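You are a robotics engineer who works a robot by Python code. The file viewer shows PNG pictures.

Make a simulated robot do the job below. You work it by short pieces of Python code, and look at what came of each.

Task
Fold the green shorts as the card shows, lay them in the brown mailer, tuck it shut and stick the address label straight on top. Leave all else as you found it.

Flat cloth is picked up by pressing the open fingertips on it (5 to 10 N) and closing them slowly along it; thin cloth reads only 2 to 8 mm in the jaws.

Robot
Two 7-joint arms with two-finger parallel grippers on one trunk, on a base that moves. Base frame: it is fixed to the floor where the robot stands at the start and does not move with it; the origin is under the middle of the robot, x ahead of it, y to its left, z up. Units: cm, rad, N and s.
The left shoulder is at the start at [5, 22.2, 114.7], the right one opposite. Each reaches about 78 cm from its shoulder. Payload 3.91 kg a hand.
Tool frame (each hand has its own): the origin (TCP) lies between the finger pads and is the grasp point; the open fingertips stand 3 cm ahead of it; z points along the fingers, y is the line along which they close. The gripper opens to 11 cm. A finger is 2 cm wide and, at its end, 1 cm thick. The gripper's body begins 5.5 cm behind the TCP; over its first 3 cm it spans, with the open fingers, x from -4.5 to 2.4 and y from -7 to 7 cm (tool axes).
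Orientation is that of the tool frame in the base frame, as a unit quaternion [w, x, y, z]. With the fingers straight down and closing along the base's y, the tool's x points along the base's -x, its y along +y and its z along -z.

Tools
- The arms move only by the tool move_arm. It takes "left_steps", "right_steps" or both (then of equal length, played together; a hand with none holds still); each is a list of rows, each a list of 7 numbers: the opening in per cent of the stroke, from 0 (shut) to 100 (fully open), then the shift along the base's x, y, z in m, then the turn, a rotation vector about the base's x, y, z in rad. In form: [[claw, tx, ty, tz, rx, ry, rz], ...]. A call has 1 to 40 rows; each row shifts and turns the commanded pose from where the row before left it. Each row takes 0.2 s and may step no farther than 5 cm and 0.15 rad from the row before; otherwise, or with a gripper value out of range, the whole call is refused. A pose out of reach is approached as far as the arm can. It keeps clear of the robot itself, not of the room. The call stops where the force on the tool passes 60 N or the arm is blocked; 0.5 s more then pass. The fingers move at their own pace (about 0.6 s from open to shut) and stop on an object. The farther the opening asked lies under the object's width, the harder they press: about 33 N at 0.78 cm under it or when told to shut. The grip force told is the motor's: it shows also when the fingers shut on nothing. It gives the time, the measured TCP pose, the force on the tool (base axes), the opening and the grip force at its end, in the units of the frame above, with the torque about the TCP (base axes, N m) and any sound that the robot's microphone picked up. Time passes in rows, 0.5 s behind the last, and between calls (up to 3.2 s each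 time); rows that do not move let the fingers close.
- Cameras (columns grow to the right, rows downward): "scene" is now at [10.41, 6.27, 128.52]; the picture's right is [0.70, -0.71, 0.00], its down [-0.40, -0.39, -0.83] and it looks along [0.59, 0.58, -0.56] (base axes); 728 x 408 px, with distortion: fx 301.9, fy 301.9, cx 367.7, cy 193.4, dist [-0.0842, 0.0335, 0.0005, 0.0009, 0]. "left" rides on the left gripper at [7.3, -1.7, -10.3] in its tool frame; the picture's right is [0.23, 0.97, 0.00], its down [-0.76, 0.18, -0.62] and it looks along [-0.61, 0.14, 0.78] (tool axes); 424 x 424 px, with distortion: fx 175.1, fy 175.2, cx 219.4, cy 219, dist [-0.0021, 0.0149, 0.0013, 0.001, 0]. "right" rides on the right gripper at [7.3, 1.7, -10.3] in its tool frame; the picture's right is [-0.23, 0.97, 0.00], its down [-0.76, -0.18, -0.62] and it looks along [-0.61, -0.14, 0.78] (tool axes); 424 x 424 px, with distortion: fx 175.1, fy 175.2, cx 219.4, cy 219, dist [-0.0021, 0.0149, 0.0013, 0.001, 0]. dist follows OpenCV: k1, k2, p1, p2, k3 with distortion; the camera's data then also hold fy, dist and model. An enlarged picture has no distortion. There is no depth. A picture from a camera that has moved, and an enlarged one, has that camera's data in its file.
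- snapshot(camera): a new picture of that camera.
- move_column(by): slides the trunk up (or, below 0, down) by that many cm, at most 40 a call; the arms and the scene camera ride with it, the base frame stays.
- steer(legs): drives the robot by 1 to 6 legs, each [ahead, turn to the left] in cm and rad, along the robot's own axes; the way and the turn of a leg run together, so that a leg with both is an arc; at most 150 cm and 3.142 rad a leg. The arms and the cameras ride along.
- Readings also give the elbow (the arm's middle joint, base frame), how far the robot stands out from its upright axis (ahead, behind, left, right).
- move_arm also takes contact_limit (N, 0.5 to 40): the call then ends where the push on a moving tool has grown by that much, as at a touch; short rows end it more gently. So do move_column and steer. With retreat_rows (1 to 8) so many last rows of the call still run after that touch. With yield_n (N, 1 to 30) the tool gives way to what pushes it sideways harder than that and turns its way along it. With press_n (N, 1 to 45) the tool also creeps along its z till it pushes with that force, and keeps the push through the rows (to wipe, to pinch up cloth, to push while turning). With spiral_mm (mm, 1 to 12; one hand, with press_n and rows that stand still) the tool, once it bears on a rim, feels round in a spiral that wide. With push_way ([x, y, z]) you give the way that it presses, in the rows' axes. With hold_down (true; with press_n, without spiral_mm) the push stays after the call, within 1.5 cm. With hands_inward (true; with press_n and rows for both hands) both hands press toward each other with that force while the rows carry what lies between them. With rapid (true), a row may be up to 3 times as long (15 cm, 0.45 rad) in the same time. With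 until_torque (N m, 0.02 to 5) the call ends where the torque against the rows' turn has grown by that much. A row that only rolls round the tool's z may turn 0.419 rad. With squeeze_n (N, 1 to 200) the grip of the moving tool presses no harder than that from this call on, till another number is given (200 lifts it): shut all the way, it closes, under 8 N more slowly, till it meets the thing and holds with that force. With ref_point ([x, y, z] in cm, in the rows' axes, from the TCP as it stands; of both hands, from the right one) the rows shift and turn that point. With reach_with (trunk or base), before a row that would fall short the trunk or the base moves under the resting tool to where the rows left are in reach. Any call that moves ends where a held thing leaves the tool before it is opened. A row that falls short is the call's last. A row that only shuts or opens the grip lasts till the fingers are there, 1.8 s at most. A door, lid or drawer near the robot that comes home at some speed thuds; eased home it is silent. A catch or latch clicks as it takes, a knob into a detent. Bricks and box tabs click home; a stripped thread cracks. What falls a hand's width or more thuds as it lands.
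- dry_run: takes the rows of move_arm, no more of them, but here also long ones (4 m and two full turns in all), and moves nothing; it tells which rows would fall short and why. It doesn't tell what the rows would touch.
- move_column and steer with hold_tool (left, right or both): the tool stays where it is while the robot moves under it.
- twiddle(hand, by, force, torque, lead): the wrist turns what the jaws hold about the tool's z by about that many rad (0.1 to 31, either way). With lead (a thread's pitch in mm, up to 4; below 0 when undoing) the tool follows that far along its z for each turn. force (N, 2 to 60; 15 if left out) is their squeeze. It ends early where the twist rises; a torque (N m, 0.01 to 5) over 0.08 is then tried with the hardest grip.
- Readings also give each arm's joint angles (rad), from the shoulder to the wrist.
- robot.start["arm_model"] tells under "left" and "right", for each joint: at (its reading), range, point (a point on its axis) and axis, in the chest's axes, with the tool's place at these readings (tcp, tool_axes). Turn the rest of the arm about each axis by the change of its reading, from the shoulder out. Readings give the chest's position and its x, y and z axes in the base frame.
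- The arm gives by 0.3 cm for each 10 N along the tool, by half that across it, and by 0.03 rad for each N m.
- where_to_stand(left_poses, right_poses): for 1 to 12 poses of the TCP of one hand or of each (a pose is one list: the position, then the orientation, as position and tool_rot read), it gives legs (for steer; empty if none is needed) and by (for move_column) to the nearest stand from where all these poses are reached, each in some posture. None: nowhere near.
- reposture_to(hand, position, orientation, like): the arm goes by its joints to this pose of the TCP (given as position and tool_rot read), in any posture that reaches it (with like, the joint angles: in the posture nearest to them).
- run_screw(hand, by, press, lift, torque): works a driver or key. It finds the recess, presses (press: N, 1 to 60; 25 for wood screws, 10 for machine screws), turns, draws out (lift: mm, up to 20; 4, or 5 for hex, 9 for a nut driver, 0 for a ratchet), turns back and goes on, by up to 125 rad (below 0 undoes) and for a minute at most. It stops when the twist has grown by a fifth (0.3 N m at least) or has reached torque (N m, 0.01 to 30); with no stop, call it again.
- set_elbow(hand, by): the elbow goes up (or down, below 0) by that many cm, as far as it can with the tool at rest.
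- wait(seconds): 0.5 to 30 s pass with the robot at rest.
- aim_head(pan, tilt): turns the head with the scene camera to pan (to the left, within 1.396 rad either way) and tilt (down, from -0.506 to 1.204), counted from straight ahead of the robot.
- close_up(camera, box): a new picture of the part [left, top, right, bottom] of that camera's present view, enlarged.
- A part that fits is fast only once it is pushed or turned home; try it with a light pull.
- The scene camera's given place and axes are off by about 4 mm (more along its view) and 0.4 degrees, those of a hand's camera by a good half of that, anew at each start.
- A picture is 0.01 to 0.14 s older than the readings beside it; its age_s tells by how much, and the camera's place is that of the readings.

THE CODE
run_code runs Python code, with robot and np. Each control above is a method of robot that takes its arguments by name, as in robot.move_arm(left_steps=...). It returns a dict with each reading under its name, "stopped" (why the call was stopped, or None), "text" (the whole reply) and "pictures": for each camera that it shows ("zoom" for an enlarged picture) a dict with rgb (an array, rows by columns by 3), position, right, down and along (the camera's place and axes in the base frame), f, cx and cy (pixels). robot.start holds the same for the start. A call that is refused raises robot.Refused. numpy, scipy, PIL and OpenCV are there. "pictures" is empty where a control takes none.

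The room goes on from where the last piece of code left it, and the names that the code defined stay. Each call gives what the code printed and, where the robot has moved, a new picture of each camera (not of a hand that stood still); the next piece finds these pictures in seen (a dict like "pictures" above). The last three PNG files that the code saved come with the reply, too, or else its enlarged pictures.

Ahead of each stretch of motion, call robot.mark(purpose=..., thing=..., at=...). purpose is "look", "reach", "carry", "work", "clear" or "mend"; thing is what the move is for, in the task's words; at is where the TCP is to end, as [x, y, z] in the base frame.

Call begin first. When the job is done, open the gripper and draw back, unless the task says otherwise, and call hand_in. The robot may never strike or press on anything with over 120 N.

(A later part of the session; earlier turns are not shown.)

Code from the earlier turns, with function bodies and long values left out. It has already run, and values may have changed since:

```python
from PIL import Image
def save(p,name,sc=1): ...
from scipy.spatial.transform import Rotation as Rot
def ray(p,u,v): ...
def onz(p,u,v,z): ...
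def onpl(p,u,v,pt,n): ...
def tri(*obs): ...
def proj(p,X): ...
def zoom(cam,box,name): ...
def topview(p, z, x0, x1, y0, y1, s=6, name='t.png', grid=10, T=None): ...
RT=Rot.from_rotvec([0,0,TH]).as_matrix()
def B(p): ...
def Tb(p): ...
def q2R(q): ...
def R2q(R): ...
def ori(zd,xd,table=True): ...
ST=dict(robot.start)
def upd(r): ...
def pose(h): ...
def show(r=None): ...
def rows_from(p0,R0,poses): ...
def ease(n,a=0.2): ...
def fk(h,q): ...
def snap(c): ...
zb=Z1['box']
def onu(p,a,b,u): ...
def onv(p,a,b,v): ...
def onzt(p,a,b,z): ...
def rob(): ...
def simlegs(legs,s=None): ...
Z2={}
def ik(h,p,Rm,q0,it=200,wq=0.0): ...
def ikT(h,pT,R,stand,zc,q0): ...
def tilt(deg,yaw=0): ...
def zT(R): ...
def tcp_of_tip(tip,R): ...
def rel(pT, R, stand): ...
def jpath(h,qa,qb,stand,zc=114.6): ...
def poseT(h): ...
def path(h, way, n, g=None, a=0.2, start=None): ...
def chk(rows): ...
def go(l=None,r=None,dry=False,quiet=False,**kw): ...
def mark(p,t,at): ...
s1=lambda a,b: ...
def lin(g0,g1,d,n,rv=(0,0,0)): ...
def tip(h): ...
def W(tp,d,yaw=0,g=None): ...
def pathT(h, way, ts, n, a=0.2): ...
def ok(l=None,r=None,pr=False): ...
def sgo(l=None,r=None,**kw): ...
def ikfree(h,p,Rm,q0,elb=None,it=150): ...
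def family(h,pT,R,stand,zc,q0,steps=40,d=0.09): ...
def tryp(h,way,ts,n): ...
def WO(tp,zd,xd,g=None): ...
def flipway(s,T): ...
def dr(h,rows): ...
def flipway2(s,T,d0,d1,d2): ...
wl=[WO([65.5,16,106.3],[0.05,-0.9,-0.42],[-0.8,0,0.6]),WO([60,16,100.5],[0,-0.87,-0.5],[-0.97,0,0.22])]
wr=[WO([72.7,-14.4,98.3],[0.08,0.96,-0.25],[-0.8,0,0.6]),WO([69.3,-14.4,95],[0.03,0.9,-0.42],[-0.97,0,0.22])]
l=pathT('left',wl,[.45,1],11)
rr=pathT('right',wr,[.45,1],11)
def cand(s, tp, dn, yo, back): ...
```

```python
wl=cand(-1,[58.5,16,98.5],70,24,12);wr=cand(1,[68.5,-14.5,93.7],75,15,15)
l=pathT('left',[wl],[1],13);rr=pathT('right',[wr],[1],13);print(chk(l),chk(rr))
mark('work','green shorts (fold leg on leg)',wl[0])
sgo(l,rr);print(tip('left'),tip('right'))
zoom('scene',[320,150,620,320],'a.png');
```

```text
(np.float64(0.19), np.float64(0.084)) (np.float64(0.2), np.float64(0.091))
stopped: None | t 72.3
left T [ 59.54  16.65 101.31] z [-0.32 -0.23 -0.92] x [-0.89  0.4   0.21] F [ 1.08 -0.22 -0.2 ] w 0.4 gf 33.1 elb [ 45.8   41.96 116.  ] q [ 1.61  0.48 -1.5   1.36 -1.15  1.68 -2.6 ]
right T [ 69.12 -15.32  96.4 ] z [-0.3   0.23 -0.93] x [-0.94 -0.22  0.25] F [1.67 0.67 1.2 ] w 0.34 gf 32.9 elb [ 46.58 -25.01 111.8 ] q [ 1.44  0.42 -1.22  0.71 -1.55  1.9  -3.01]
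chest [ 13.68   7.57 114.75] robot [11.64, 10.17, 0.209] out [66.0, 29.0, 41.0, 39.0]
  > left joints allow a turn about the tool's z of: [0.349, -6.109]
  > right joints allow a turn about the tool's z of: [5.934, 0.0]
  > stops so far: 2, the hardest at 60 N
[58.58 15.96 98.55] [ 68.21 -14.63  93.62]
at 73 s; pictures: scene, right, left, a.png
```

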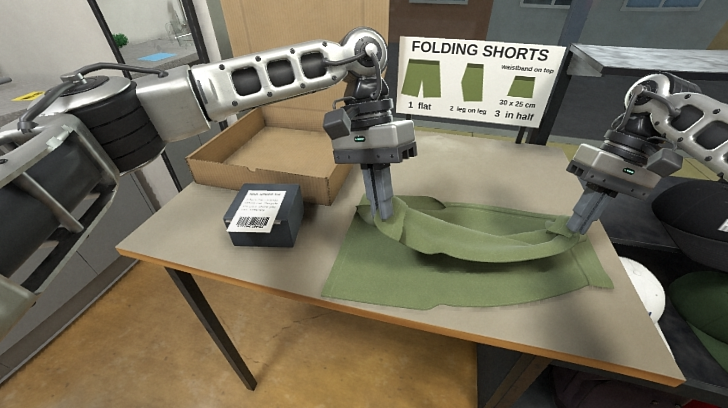

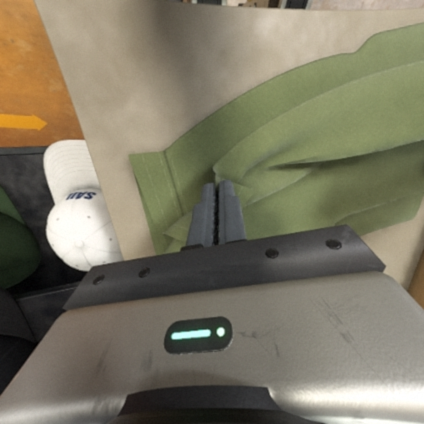

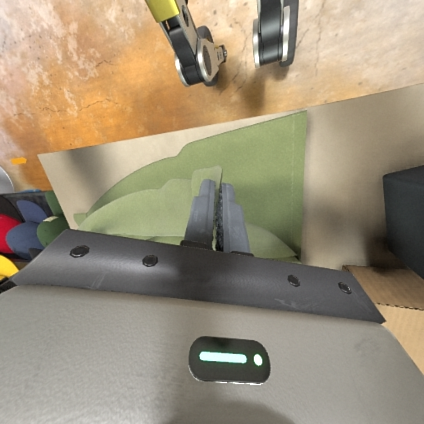

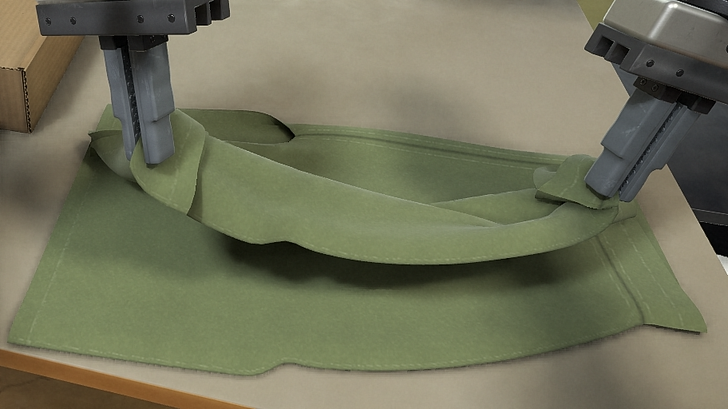

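```python
S8=snap('scene');R8=snap('right');L8=snap('left')
topview(S8,85.6,45,95,-32,35,s=11,name='a.png',T=B,grid=5)
topview(R8,85.6,45,95,-32,35,s=11,name='b.png',T=B,grid=5)
topview(L8,85.6,45,95,-32,35,s=11,name='c.png',T=B,grid=5)
print('top notch',[(Tb(X),e) for X,e in [tri((S8,437,253),(R8,382,66),(L8,160,186))]])
print('low notch',[(Tb(X),e) for X,e in [tri((S8,437,306),(R8,357,53),(L8,180,154))]])
```

```text
top notch [(array([59.06,  5.4 , 90.59]), [2.08, 1.76, 0.8])]
low notch [(array([54.94,  5.69, 84.65]), [0.27, 0.27, 0.28])]
at 73 s; pictures: a.png, b.png, c.png
```

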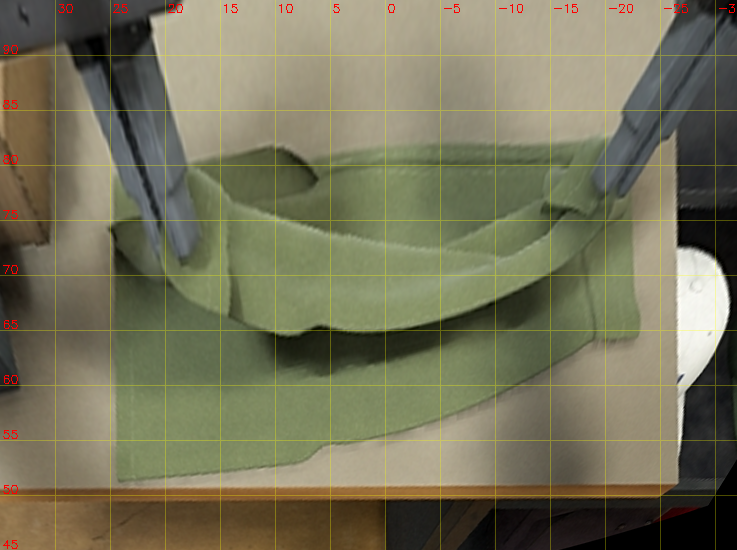

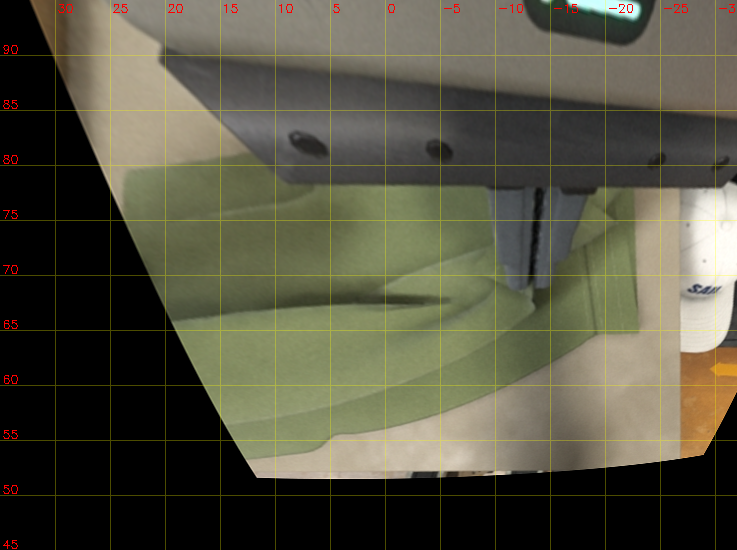

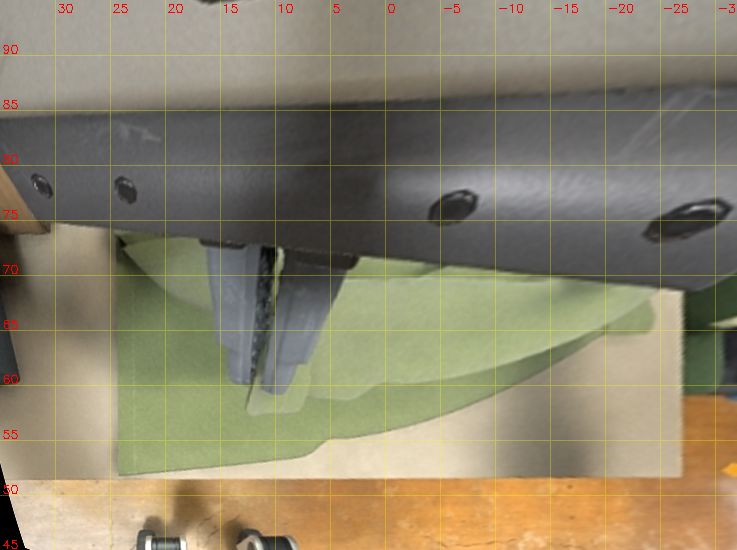

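```python
st=tuple(simlegs([[13,0]]));print(st)
for h in('left','right'):
    p,R=poseT(h);print(h,ikT(h,p,R,st,114.6,ST[h+'_joint angles'])[:2])
mark('mend','green shorts (fold leg on leg)',poseT('left')[0])
r=upd(robot.steer(legs=[[13,0]],hold_tool='both'));show(r);print(rob(),tip('left'),tip('right'))
AL=[cand(-1,[71,16,108.5],55,12,12),WO([86,16,112.8],[0.05,-0.85,-0.5],[-0.85,0,0.55]),cand(-1,[72,16,107],48,12,15),cand(-1,[60.5,16,96.5],52,18,10),cand(-1,[56,16.3,89.5],52,15,5)]
AR=[cand(1,[76.5,-14.5,99.5],58,5,12),WO([86.5,-14.5,101.8],[0.15,0.85,-0.5],[-0.85,0,0.55]),cand(1,[76,-14.5,98.5],50,3,12),cand(1,[69.7,-14.5,92.8],55,6,10),cand(1,[66.8,-14.8,89],55,6,5)]
ts=[.22,.45,.68,.88,1]
print(dr('left',pathT('left',AL,ts,36)));print(dr('right',pathT('right',AR,ts,36)))
```

```text
(np.float64(26.466443876177348), np.float64(7.63952833260519), np.float64(0.0040000000000000036))
left (array([ 1.61,  0.71, -1.48,  1.98, -1.11,  1.53, -2.24]), 0.0)
right (array([ 1.24,  0.86, -1.12,  1.6 , -1.39,  1.85, -2.57]), 0.0)
stopped: None | t 76.8
left T [ 59.61  16.66 101.31] z [-0.32 -0.23 -0.92] x [-0.89  0.4   0.21] F [2.03 0.91 0.  ] w 0.4 gf 33.0 elb [ 55.32  47.94 116.4 ] q [ 1.63  0.71 -1.5   1.99 -1.11  1.51 -2.25]
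right T [ 69.3  -15.34  96.36] z [-0.3   0.23 -0.93] x [-0.94 -0.22  0.25] F [1.09 1.31 1.5 ] w 0.34 gf 33.5 elb [ 51.76 -35.99 108.8 ] q [ 1.23  0.87 -1.12  1.61 -1.39  1.84 -2.57]
chest [ 26.77   7.65 114.81] robot [24.18, 12.89, 0.213] out [54.0, 29.0, 46.0, 51.0]
  > stops so far: 2, the hardest at 60 N
(np.float64(26.297675296854216), np.float64(7.697842163958888), 0.008000000000000007) [58.66 15.96 98.55] [ 68.4  -14.64  93.58]
OK
OK
at 77 s; pictures: scene
```

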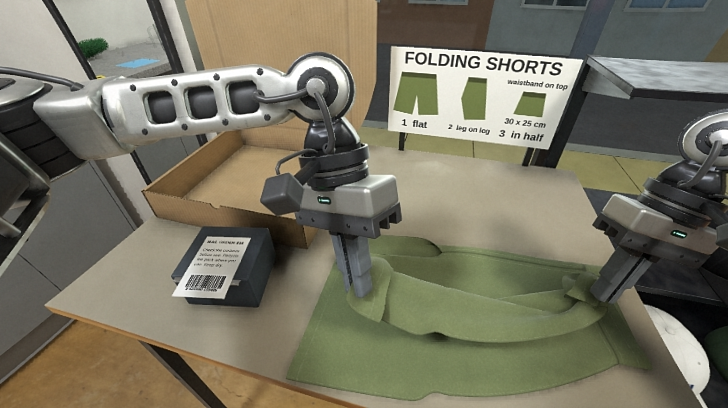

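```python
def boxpts(lo,hi,st=1.0):
    ax=[np.linspace(a,b,max(2,int(np.ceil((b-a)/st))+1)) for a,b in zip(lo,hi)]
    G=np.stack(np.meshgrid(*ax,indexing='ij'),-1).reshape(-1,3)
    m=np.any(np.isclose(G,lo)|np.isclose(G,hi),1);return G[m]
def handpts(h,g):
    w=g*0.11/2;cy=-1.7 if h=='left' else 1.7
    parts={'finger':np.r_[boxpts([-1,w,0],[1,w+1,3]),boxpts([-1,-w-1,0],[1,-w,3]),boxpts([-1.1,w,-5.5],[1.1,w+1.6,0]),boxpts([-1.1,-w-1.6,-5.5],[1.1,-w,0])],
     'body':np.r_[boxpts([-2.4,-7,-12],[2.4,7,-5.5]),boxpts([-5,-2.6,-10],[-2.4,2.6,-5.5])],
     'cam':boxpts([5.2,cy-2.6,-14.5],[11,cy+2.6,-8.7]),
     'wrist':boxpts([-4.2,-4.2,-23],[4.2,4.2,-12],1.4)}
    return parts
OBS={'table':([50.8,-27.2,82.8],[116,67.5,84.9]),'shelf':([95,-120,109],[117,-19.4,113.4]),'card':([114.5,-19,85],[118,24.5,112.7]),
 'lid':([105.5,25,92],[109.5,73,133]),'wallR':([73.6,30.8,85],[107.5,32.4,92.1]),'wallL':([73.6,65.2,85],[107.5,66.8,92.1]),'wallF':([73.6,30.8,85],[74,66.8,92.1]),'wallB':([107,30.8,85],[107.5,66.8,92.1]),
 'disp':([57.5,33.3,85],[71,47.3,92.6]),'caps':([60,-120,60],[115,-27.2,86]),'blackcap':([82,-62,80],[106,-42,93])}
def rollout(h,rows,start=None):
    p,R=poseT(h) if start is None else start;out=[]
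    for r_ in rows:
        p=p+Tb(np.array(r_[1:4])*100);R=Rot.from_rotvec(r_[4:])*R;out.append((p,R,r_[0]))
    return out
def clear(h,rows,lim=3,obs=None,start=None):
    obs=OBS if obs is None else obs;res={}
    for i,(p,R,g) in enumerate(rollout(h,rows,start)):
        M=RT.T@R.as_matrix()
        for pn,P in handpts(h,g).items():
            Q=P@M.T+p
            for on,(lo,hi) in obs.items():
                d=np.linalg.norm(np.maximum(np.maximum(np.array(lo)-Q,Q-np.array(hi)),0),axis=1).min()
                if d<lim and d<res.get((pn,on),(9,))[0]: res[(pn,on)]=(round(float(d),1),i+1)
    return res
print(clear('left',pathT('left',AL,ts,36),5),clear('right',pathT('right',AR,ts,36),5))
l=pathT('left',AL[:2],[.5,1],14);rr=pathT('right',AR[:2],[.5,1],14);print(chk(l),chk(rr))
assert ('body','shelf') not in clear('right',rr,2) and ('wrist','shelf') not in clear('right',rr,2)
mark('mend','green shorts (fold leg on leg)',AL[1][0])
sgo(l,rr);print(tip('left'),tip('right'))
topview(snap('scene'),85.4,45,95,-32,35,s=11,name='a.png',T=B,grid=5);
```

```text
{('finger', 'table'): (3.9, 36), ('body', 'disp'): (4.6, 36)} {('body', 'shelf'): (4.2, 16), ('wrist', 'shelf'): (4.7, 15), ('finger', 'table'): (3.4, 36)}
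(np.float64(2.76), np.float64(0.127)) (np.float64(1.74), np.float64(0.128))
stopped: None | t 80.2
left T [ 85.91  18.61 114.26] z [ 0.05 -0.86 -0.51] x [-0.87 -0.29  0.4 ] F [ 1.35 -0.89 -2.8 ] w 0.4 gf 32.8 elb [ 58.24  43.35 116.8 ] q [ 1.62  0.53 -1.3   0.92 -0.79  1.35 -2.2 ]
right T [ 86.1  -17.04 103.28] z [ 0.15  0.85 -0.5 ] x [-0.85  0.37  0.37] F [0.42 4.   1.8 ] w 0.34 gf 33.0 elb [ 54.75 -32.42 108.1 ] q [ 1.23  0.7  -0.83  0.88 -1.09  1.5  -2.42]
chest [ 26.77   7.66 114.89] robot [24.18, 12.89, 0.213] out [64.0, 29.0, 42.0, 47.0]
  > left joints allow a turn about the tool's z of: [0.873, -5.585]
  > right joints allow a turn about the tool's z of: [5.585, -0.524]
  > stops so far: 2, the hardest at 60 N
[ 86.06  16.03 112.74] [ 86.56 -14.49 101.78]
at 81 s; pictures: scene, right, left, a.png
```

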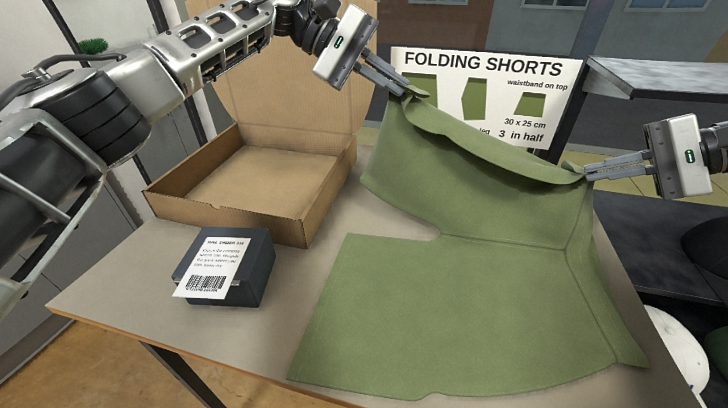

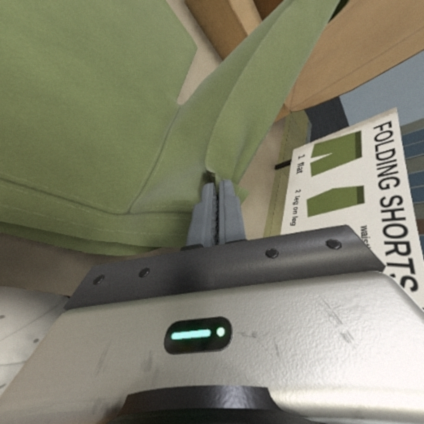

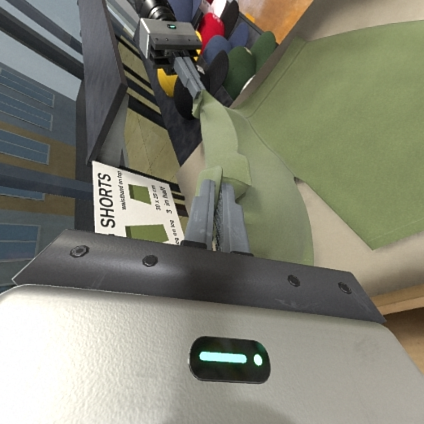

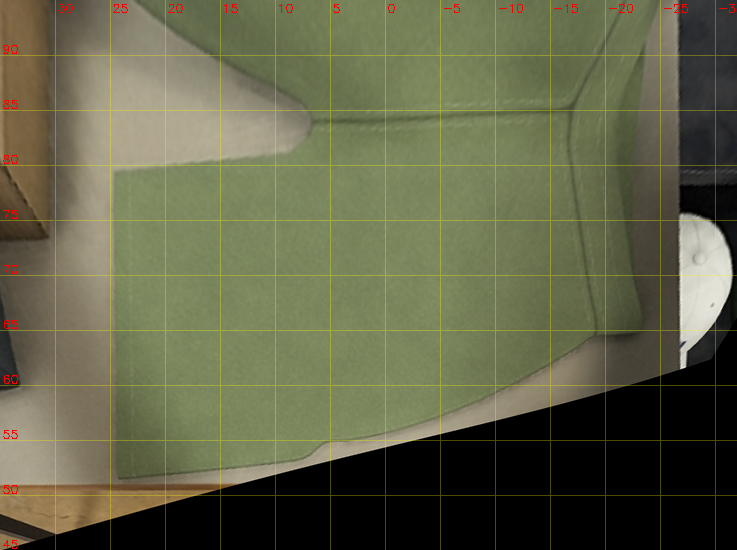

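```python
AL=[cand(-1,[73,16,105.5],45,12,12),cand(-1,[61.5,16,96.5],58,22,16),cand(-1,[57,16.2,91.5],60,22,16)]
AR=[cand(1,[77.5,-14.5,97.3],46,5,12),cand(1,[70.8,-14.5,92.7],60,15,16),cand(1,[68,-14.7,90.3],62,17,16)]
ts=[.42,.8,1]
l=pathT('left',AL,ts,20);rr=pathT('right',AR,ts,20);print(chk(l),chk(rr),clear('left',l,4),clear('right',rr,4))
mark('work','green shorts (fold leg on leg)',AL[-1][0])
sgo(l,rr);print(tip('left'),tip('right'))
S9=snap('scene');topview(S9,85.8,45,95,-32,35,s=11,name='a.png',T=B,grid=5);
```

```text
(np.float64(2.24), np.float64(0.09)) (np.float64(1.25), np.float64(0.088)) {} {}
stopped: None | t 86.0
left T [58.18 17.28 94.03] z [-0.41 -0.37 -0.83] x [-0.89  0.36  0.28] F [ 2.17 -1.37  0.8 ] w 0.4 gf 33.3 elb [ 53.24  50.21 111.2 ] q [ 1.41  0.81 -1.54  2.   -1.15  1.35 -2.34]
right T [ 69.03 -15.85  92.82] z [-0.37  0.38 -0.85] x [-0.92 -0.28  0.28] F [0.64 2.11 2.6 ] w 0.34 gf 32.7 elb [ 50.48 -36.23 106.2 ] q [ 1.09  0.88 -1.04  1.51 -1.33  1.79 -2.73]
chest [ 26.78   7.66 114.75] robot [24.19, 12.89, 0.213] out [55.0, 29.0, 48.0, 51.0]
  > left joints allow a turn about the tool's z of: [0.698, -5.934]
  > right joints allow a turn about the tool's z of: [5.76, -0.175]
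  > stops so far: 2, the hardest at 60 N
[56.94 16.16 91.54] [ 67.92 -14.72  90.28]
at 86 s; pictures: scene, right, left, a.png
```

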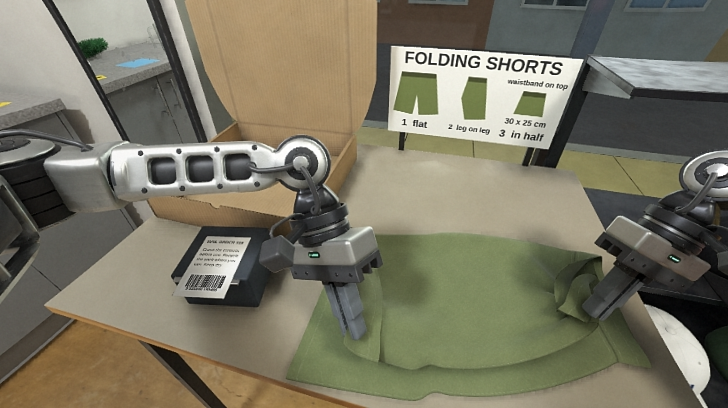

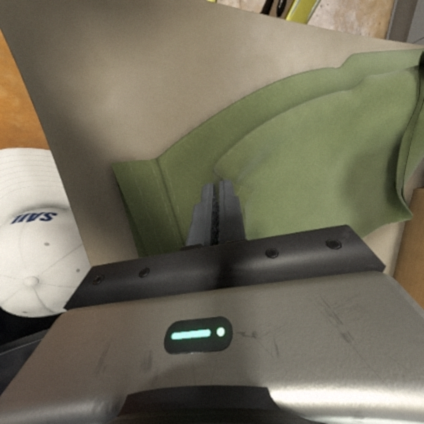

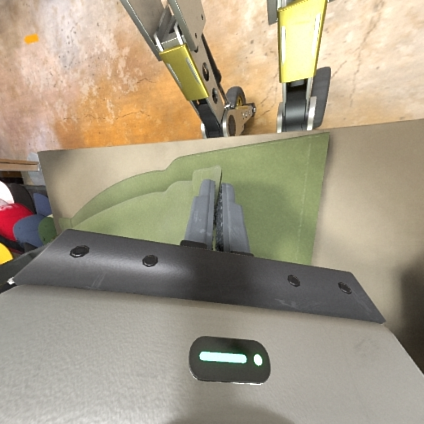

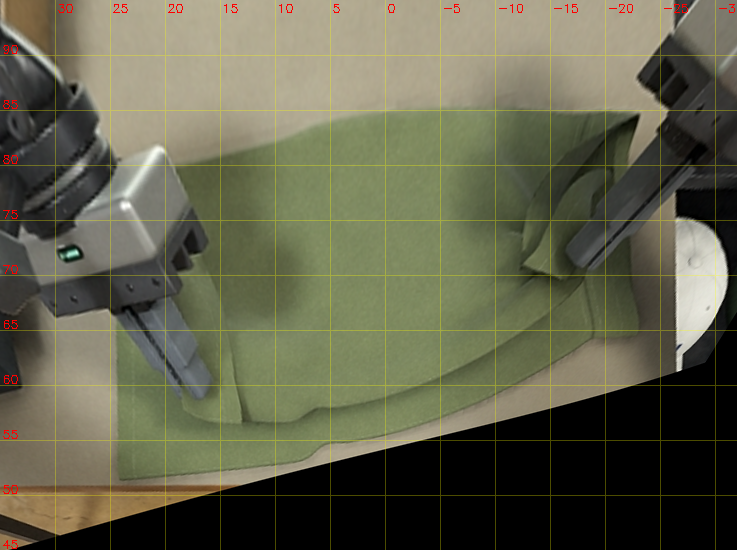

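```python
zL=Z2['labelL'];LAB={}
for nm,a,b in [('FR',(146,75),(314,331)),('FL',(300,81),(189,336)),('BL',(291,273),(254,235)),('BR',(137,269),(355,234))]:
    X,e=tri((zL,*a),(zb,*b));LAB[nm]=Tb(X);print(nm,Tb(X),e)
for nm,a,b in [('barR',(122,121),(346,306)),('barL',(313,129),(187,314)),('topBR',(101,301),(403,217)),('topBL',(291,305),(243,222))]:
    X,e=tri((zL,*a),(zb,*b));print(nm,Tb(X),e)
OBS['label']=([54,35.5,92],[60,44.5,92.8])
wl=cand(-1,[54.3,16.0,88.8],52,18,10);wr=cand(1,[65.3,-15.1,88.6],48,12,10)
l=pathT('left',[wl],[1],8);rr=pathT('right',[wr],[1],8);print(chk(l),chk(rr),clear('left',l,4),clear('right',rr,4))
assert all(v[0]>1 for v in clear('left',l,4).values())
mark('work','green shorts (fold leg on leg)',wl[0])
sgo(l,rr);print(tip('left'),tip('right'))
S9=snap('scene');topview(S9,85.8,45,95,-32,35,s=11,name='a.png',T=B,grid=5);
```

```text
FR [56.85 34.69 91.88] [0.31, 0.31]
FL [55.23 42.33 91.76] [0.19, 0.19]
BL [67.05 46.4  91.29] [0.4, 0.4]
BR [67.74 37.43 92.37] [0.63, 0.63]
barR [59.52 34.07 91.92] [0.24, 0.24]
barL [57.46 44.1  91.63] [0.2, 0.2]
topBR [71.34 35.83 91.69] [0.41, 0.41]
topBL [68.86 47.75 91.46] [0.19, 0.19]
(np.float64(0.6), np.float64(0.029)) (np.float64(0.54), np.float64(0.043)) {('finger', 'table'): (3.1, 8)} {('finger', 'table'): (2.9, 8)}
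stopped: None | t 88.0
left T [55.27 17.6  91.13] z [-0.32 -0.54 -0.78] x [-0.94  0.3   0.17] F [0.91 0.93 0.5 ] w 0.4 gf 33.1 elb [ 48.75  53.7  109.3 ] q [ 1.26  0.99 -1.55  2.16 -1.25  1.09 -2.39]
right T [ 66.07 -16.91  90.81] z [-0.26  0.62 -0.74] x [-0.96 -0.2   0.18] F [1.2  3.32 1.6 ] w 0.34 gf 33.2 elb [ 44.49 -39.99 105.8 ] q [ 0.87  1.08 -0.97  1.64 -1.14  1.52 -2.84]
chest [ 26.78   7.65 114.87] robot [24.19, 12.89, 0.213] out [49.0, 29.0, 52.0, 55.0]
  > left joints allow a turn about the tool's z of: [0.524, -5.934]
  > right joints allow a turn about the tool's z of: [5.934, -0.175]
  > stops so far: 2, the hardest at 60 N
[54.31 15.96 88.8 ] [ 65.28 -15.04  88.6 ]
at 88 s; pictures: scene, right, left, a.png
```

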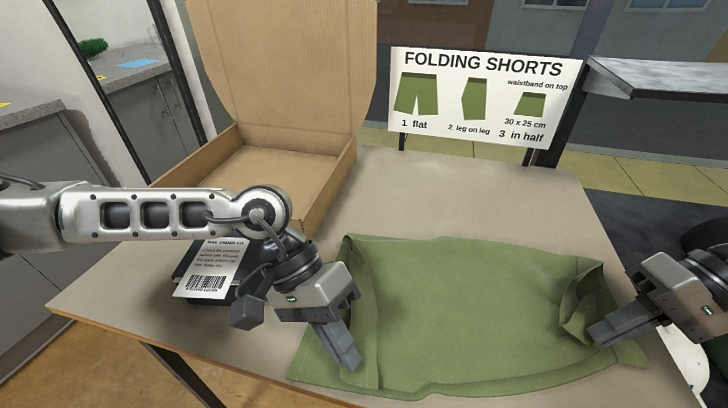

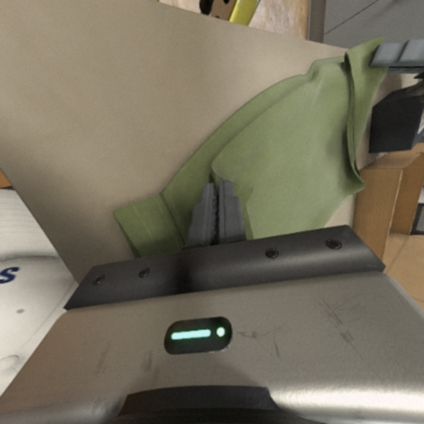

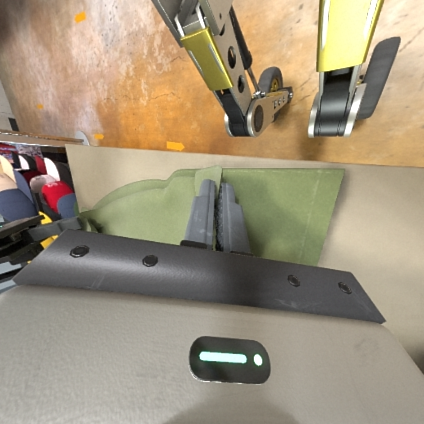

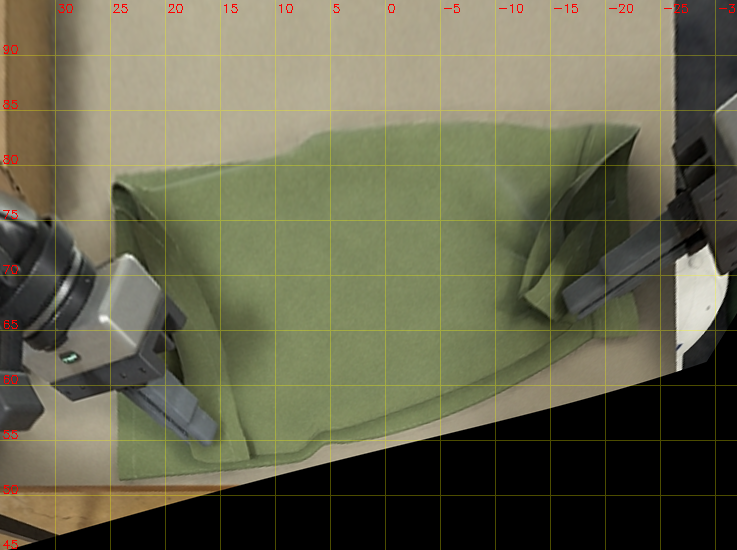

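```python
G=lambda w,g:(w[0],w[1],g)
AL=[G(cand(-1,[53.9,16.0,87.4],72,12,6),0),G(cand(-1,[54.0,18.2,87.1],80,6,3),30),G(cand(-1,[54.5,25.5,87.1],86,0,0),32),G(cand(-1,[55,26,94],88,0,0),40)]
AR=[G(cand(1,[64.8,-15.1,87.5],70,8,6),0),G(cand(1,[65,-17.3,87.3],80,4,3),30),G(cand(1,[65.8,-25,87.3],86,0,0),32),G(cand(1,[66,-25.5,94],88,0,0),40)]
ts=[.22,.45,.8,1]
l=pathT('left',AL,ts,24);rr=pathT('right',AR,ts,24);print(chk(l),chk(rr),clear('left',l,3),clear('right',rr,3))
assert all(v[0]>1 for v in clear('left',l,4).values())
mark('clear','green shorts',AL[-1][0])
sgo(l,rr);print(tip('left'),tip('right'))
S10=snap('scene');topview(S10,85.8,45,95,-32,35,s=11,name='a.png',T=B,grid=5);
```

```text
(np.float64(1.81), np.float64(0.079)) (np.float64(1.75), np.float64(0.084)) {('finger', 'table'): (1.7, 11), ('body', 'disp'): (2.5, 17)} {('finger', 'table'): (1.9, 11), ('finger', 'caps'): (1.0, 17)}
stopped: None | t 93.5
left T [54.99 26.18 97.08] z [ 0.   -0.04 -1.  ] x [-1.  0. -0.] F [-1.01 -1.42  1.1 ] w 4.5 gf 0.1 elb [ 47.88  54.9  116.1 ] q [ 1.66  1.06 -1.61  2.45 -1.51  1.53 -1.75]
right T [ 66.02 -25.66  97.04] z [ 0.01  0.03 -1.  ] x [-1.   -0.01 -0.01] F [-1.77 -1.16 -0.8 ] w 4.25 gf 0.1 elb [ 42.39 -42.21 111.  ] q [ 1.13  1.25 -1.01  1.96 -1.62  1.73 -2.48]
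chest [ 26.78   7.65 114.78] robot [24.19, 12.89, 0.213] out [44.0, 29.0, 53.0, 57.0]
  > left joints allow a turn about the tool's z of: [1.222, -4.712]
  > right joints allow a turn about the tool's z of: [5.411, -0.524]
  > stops so far: 2, the hardest at 60 N
[55.   26.07 94.08] [ 66.04 -25.56  94.04]
at 94 s; pictures: scene, right, left, a.png
```

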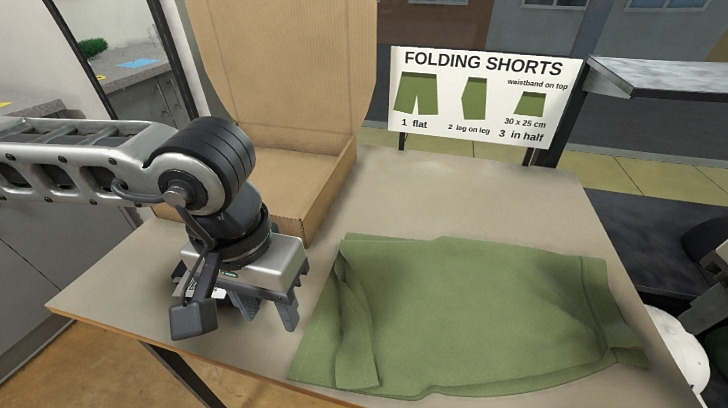

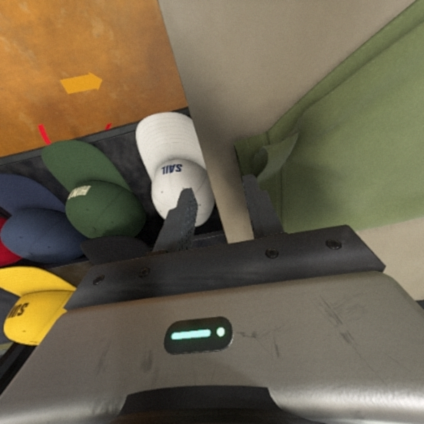

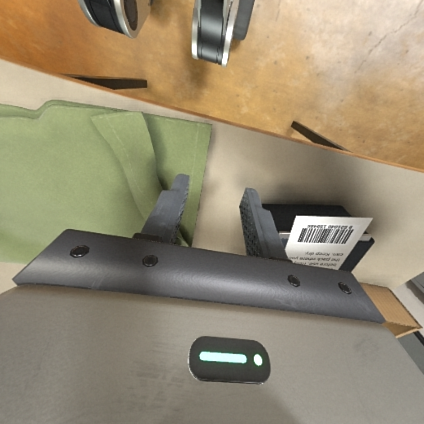

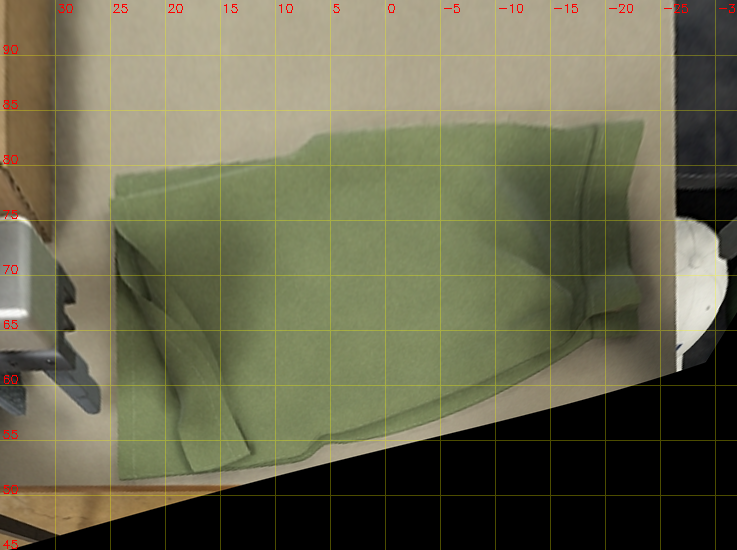

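```python
R10=snap('right');L10=snap('left')
za=zoom('scene',[270,220,440,408],'a.png');zb_=zoom('scene',[520,240,680,390],'b.png');zc_=zoom('left',[60,80,240,260],'c.png')
zd_=robot.close_up(camera='right',box=[200,90,350,240])['pictures']['zoom'];save(zd_,'d.png')
```

```text
at 94 s; pictures: b.png, c.png, d.png
```

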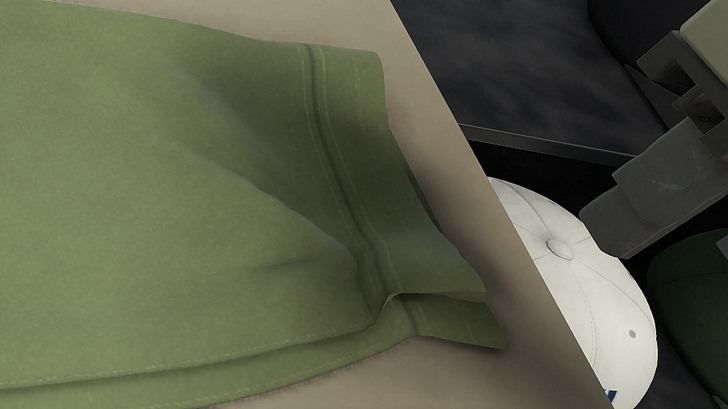

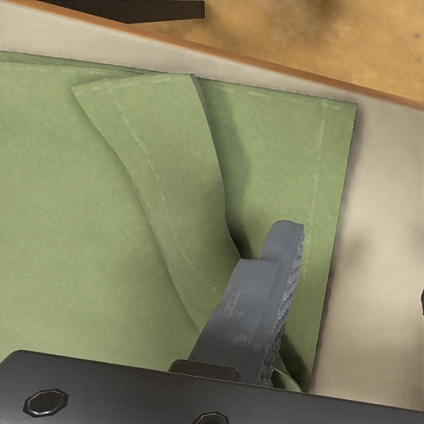

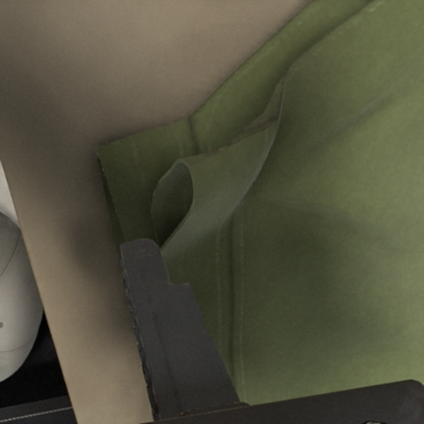

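View /workdir/runs/start0/a.png

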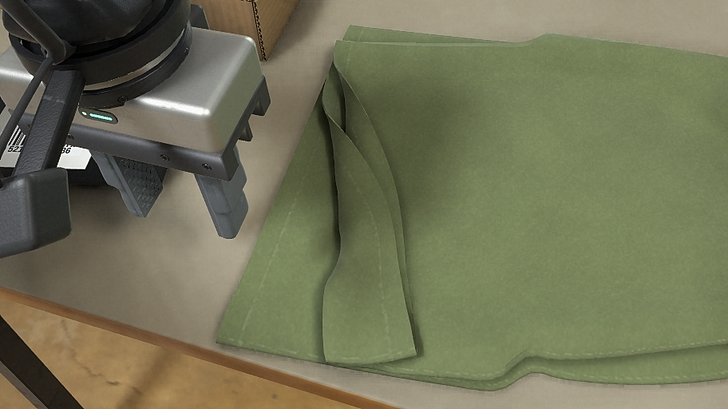

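```python
for nm,a,b in [('flap corner',(73,87),(415,355)),('crease end',(192,74),(326,362)),('low corner',(357,103),(217,343))]:
    X,e=tri((zc_,*a),(za,*b));print(nm,Tb(X),e)
def curve(pA,ptsA,pB,ptsB):
    # match points of a polyline in A with a polyline in B along epipolar lines
    ptsB=np.array(ptsB,float);t=np.linspace(0,len(ptsB)-1,200);PB=np.stack([np.interp(t,np.arange(len(ptsB)),ptsB[:,i]) for i in(0,1)],1)
    for a in ptsA:
        best=min((tri((pA,*a),(pB,*b)) for b in PB),key=lambda x:x[1][0]);print('  ',Tb(best[0]),best[1][0])
print('flap edge');curve(zc_,[(100,125),(128,175),(155,225),(180,270)],za,[(415,355),(405,300),(393,240),(380,195),(358,150),(335,120)])
print('crease');curve(zc_,[(205,115),(218,170),(226,220),(240,250)],za,[(326,362),(323,320),(325,290),(338,262),(340,225),(336,180),(332,140)])
for nm,a,b in [('waist top corner',(185,160),(487,293)),('waist seam pt',(278,122),(392,294)),('low waist corner',(99,147),(503,348))]:
    X,e=tri((zd_,*a),(zb_,*b));print(nm,Tb(X),e)
```

```text
flap corner [53.4  12.12 87.38] [0.26, 0.26]
crease end [51.87 17.03 86.87] [0.21, 0.21]
low corner [51.67 24.15 85.11] [0.2, 0.2]
flap edge
   [54.98 13.   87.48] 0.0
   [57.03 13.98 87.56] 0.01
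   [59.3  15.09 87.73] 0.01
   [61.42 16.43 88.25] 0.0
crease
   [53.38 17.78 87.68] 0.01
   [55.79 18.23 87.43] 0.01
   [58.46 18.52 87.08] 0.01
   [60.36 19.16 86.63] 0.02
waist top corner [ 64.99 -20.45  89.36] [0.02, 0.02]
waist seam pt [ 64.74 -16.84  88.1 ] [0.12, 0.12]
low waist corner [ 64.92 -23.14  85.26] [0.08, 0.08]
at 94 s; pictures: none, as the robot has not moved
```

```python
DN=ori([0,0,-1],[-1,0,0])
def WD(tp,g,R=None):
    R=DN if R is None else R;return (tcp_of_tip(tp,R),R,g)
AL=[WD([57.3,14,91.5],4),WD([57.6,10.3,86.35],0),WD([56,16,86.3],0),WD([54,23.5,86.4],0),WD([54.5,25.5,93],0)]
AR=[WD([72,-20,91.5],4),WD([73,-19.3,86.8],0),WD([68,-19.8,86.6],0),WD([61,-21,86.4],0),WD([59.5,-23,93],0)]
ts=[.2,.38,.6,.84,1]
l=pathT('left',AL,ts,26,a=.1);rr=pathT('right',AR,ts,26,a=.1);print(chk(l),chk(rr),clear('left',l,3),clear('right',rr,3))
mark('mend','green shorts (smooth the corners)',AL[-1][0])
sgo(l,rr);print(tip('left'),tip('right'))
S10=snap('scene');topview(S10,85.8,45,95,-32,35,s=11,name='a.png',T=B,grid=5);
```

```text
(np.float64(3.05), np.float64(0.008)) (np.float64(2.25), np.float64(0.007)) {('finger', 'table'): (1.4, 11)} {('finger', 'table'): (1.5, 19)}
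stopped: None | t 99.2
left T [54.45 25.48 95.95] z [ 0.  0. -1.] x [-1. -0. -0.] F [0.5  0.92 0.9 ] w 0.0 gf 25.8 elb [ 49.38  53.77 116.8 ] q [ 1.7   0.99 -1.7   2.47 -1.55  1.51 -1.67]
right T [ 59.56 -22.96  95.98] z [-0.  0. -1.] x [-1.  0.  0.] F [-0.27  0.16 -1.6 ] w 0.0 gf 25.8 elb [ 39.31 -43.31 111.8 ] q [ 1.04  1.36 -0.99  2.24 -1.61  1.69 -2.29]
chest [ 26.78   7.66 114.78] robot [24.19, 12.89, 0.213] out [38.0, 29.0, 52.0, 58.0]
  > left joints allow a turn about the tool's z of: [1.222, -4.538]
  > right joints allow a turn about the tool's z of: [5.236, -0.698]
  > stops so far: 2, the hardest at 60 N
[54.46 25.49 92.95] [ 59.55 -22.95  92.98]
at 99 s; pictures: scene, right, left, a.png
```

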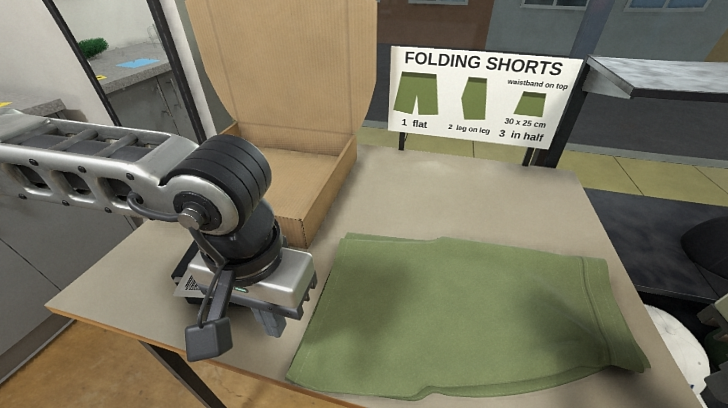

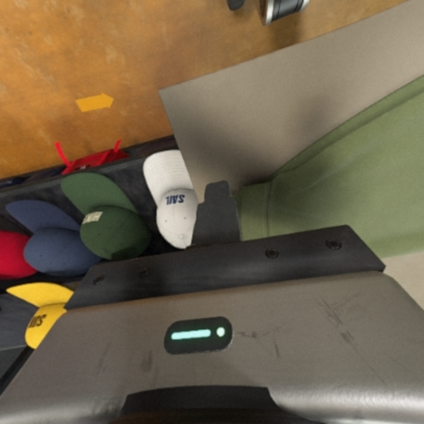

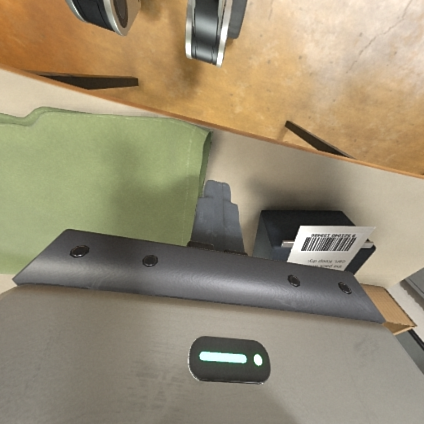

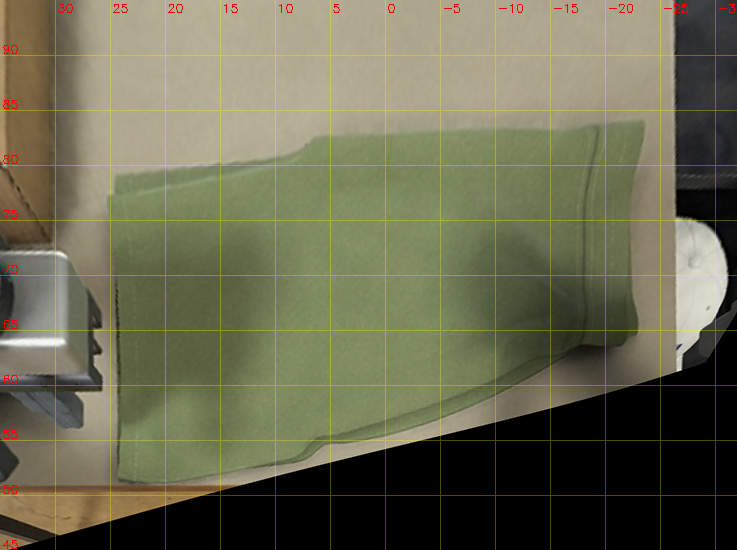

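```python
R11=snap('right');L11=snap('left')
za=zoom('scene',[520,240,680,390],'a.png');zb_=zoom('right',[215,130,345,260],'b.png');zc_=zoom('left',[90,80,250,240],'c.png')
for a in [(383,52),(385,130),(420,200),(470,280)]: print(onzt(za,*a,85.7))
```

```text
[ 84.28 -24.11  85.7 ]
[ 77.29 -21.88  85.7 ]
[ 72.51 -22.06  85.7 ]
[ 67.99 -22.76  85.7 ]
at 99 s; pictures: a.png, b.png, c.png
```

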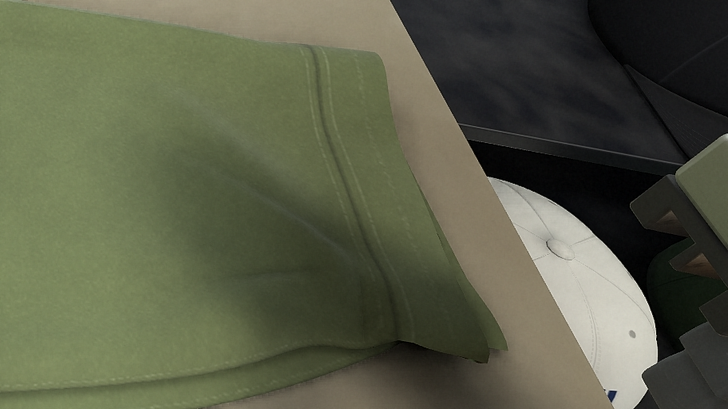

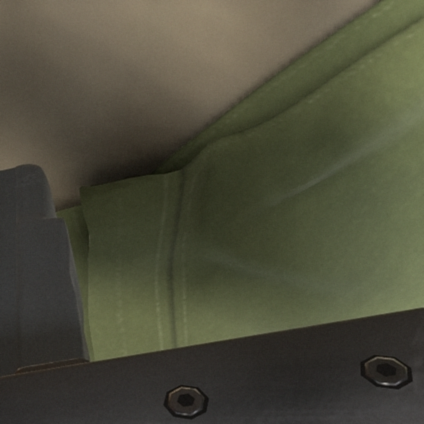

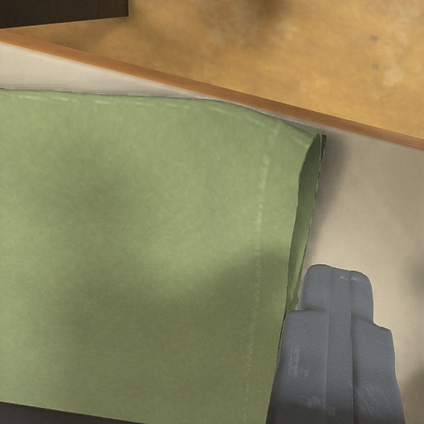

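```python
mark('reach','green shorts (waistband)',[74,-19,90.5])
r=upd(robot.steer(legs=[[0,-0.6]]));show(r);print(rob())
r=upd(robot.aim_head(pan=0.55,tilt=0.75))
l=pathT('left',[WD([69,-10,93],35),WD([74,-19,88.2],42)],[.55,1],14);print(chk(l),clear('left',l,3))
sgo(l);print(tip('left'))
```

```text
stopped: None | t 101.3
left T [59.67  6.62 95.95] z [ 0.01  0.   -1.  ] x [-0.82  0.57 -0.01] F [0.81 0.95 2.3 ] w 0.0 gf 25.6 elb [ 71.66  32.7  116.8 ] q [ 1.7   0.99 -1.7   2.47 -1.55  1.51 -1.67]
right T [ 36.38 -36.11  96.01] z [-0.  0. -1.] x [-0.82  0.57  0.  ] F [-0.2  -0.98 -0.9 ] w 0.0 gf 25.8 elb [  8.24 -41.44 111.8 ] q [ 1.04  1.36 -0.99  2.25 -1.61  1.69 -2.29]
chest [ 26.78   7.66 114.78] robot [24.61, 12.99, -0.391] out [38.0, 29.0, 52.0, 58.0]
  > stops so far: 2, the hardest at 60 N
(np.float64(26.73902823618808), np.float64(7.708214383651784), -0.596)
(np.float64(3.19), np.float64(0.091)) {}
stopped: None | t 105.6
left T [ 74.02 -18.97  91.18] z [ 0.  0. -1.] x [-1.  0.  0.] F [1.27 1.68 1.9 ] w 4.5 gf 0.0 elb [ 69.87   9.37 113.6 ] q [ 1.54  0.18 -1.69  1.08 -1.54  1.45 -1.65]
right T [ 36.36 -36.14  96.01] z [-0.  0. -1.] x [-0.82  0.57  0.  ] F [-0.42 -1.04 -1.1 ] w 0.0 gf 26.1 elb [  8.14 -41.42 111.8 ] q [ 1.04  1.36 -0.99  2.25 -1.61  1.69 -2.28]
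chest [ 26.78   7.65 114.77] robot [24.61, 12.99, -0.391] out [59.0, 29.0, 32.0, 58.0]
  > left joints allow a turn about the tool's z of: [1.222, -4.712]
  > stops so far: 2, the hardest at 60 N
[ 74.02 -18.97  88.18]
at 106 s; pictures: scene, right, left
```

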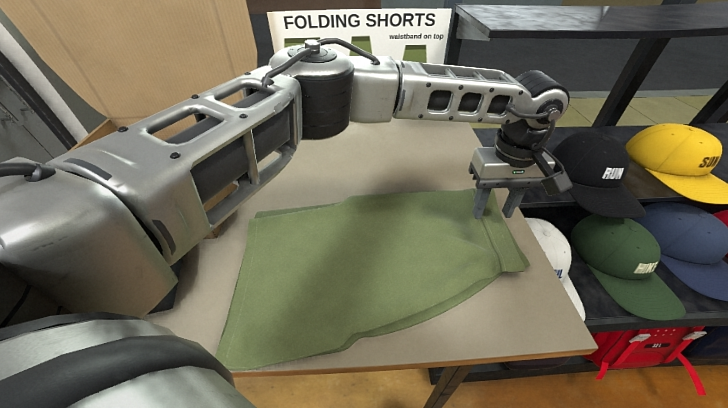

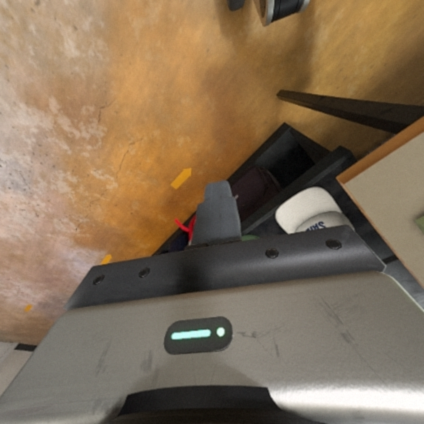

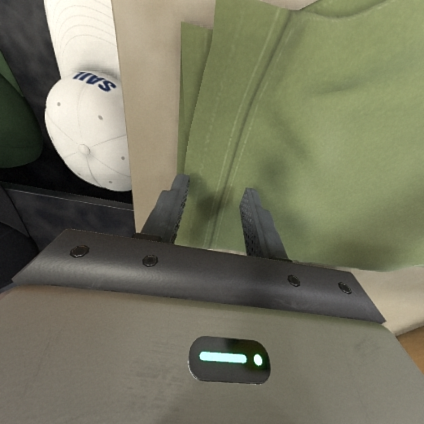

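```python
L12=snap('left');S12=snap('scene')
za=zoom('left',[140,110,280,250],'a.png')
im1=topview(L12,86.4,62,86,-28,-10,s=24,name=None,T=B,grid=2);im2=topview(L12,85.3,62,86,-28,-10,s=24,name=None,T=B,grid=2)
Image.fromarray(np.hstack([im1,im2])).save('b.png')
zb_=zoom('scene',[450,170,560,290],'c.png')
```

```text
at 106 s; pictures: a.png, b.png, c.png
```

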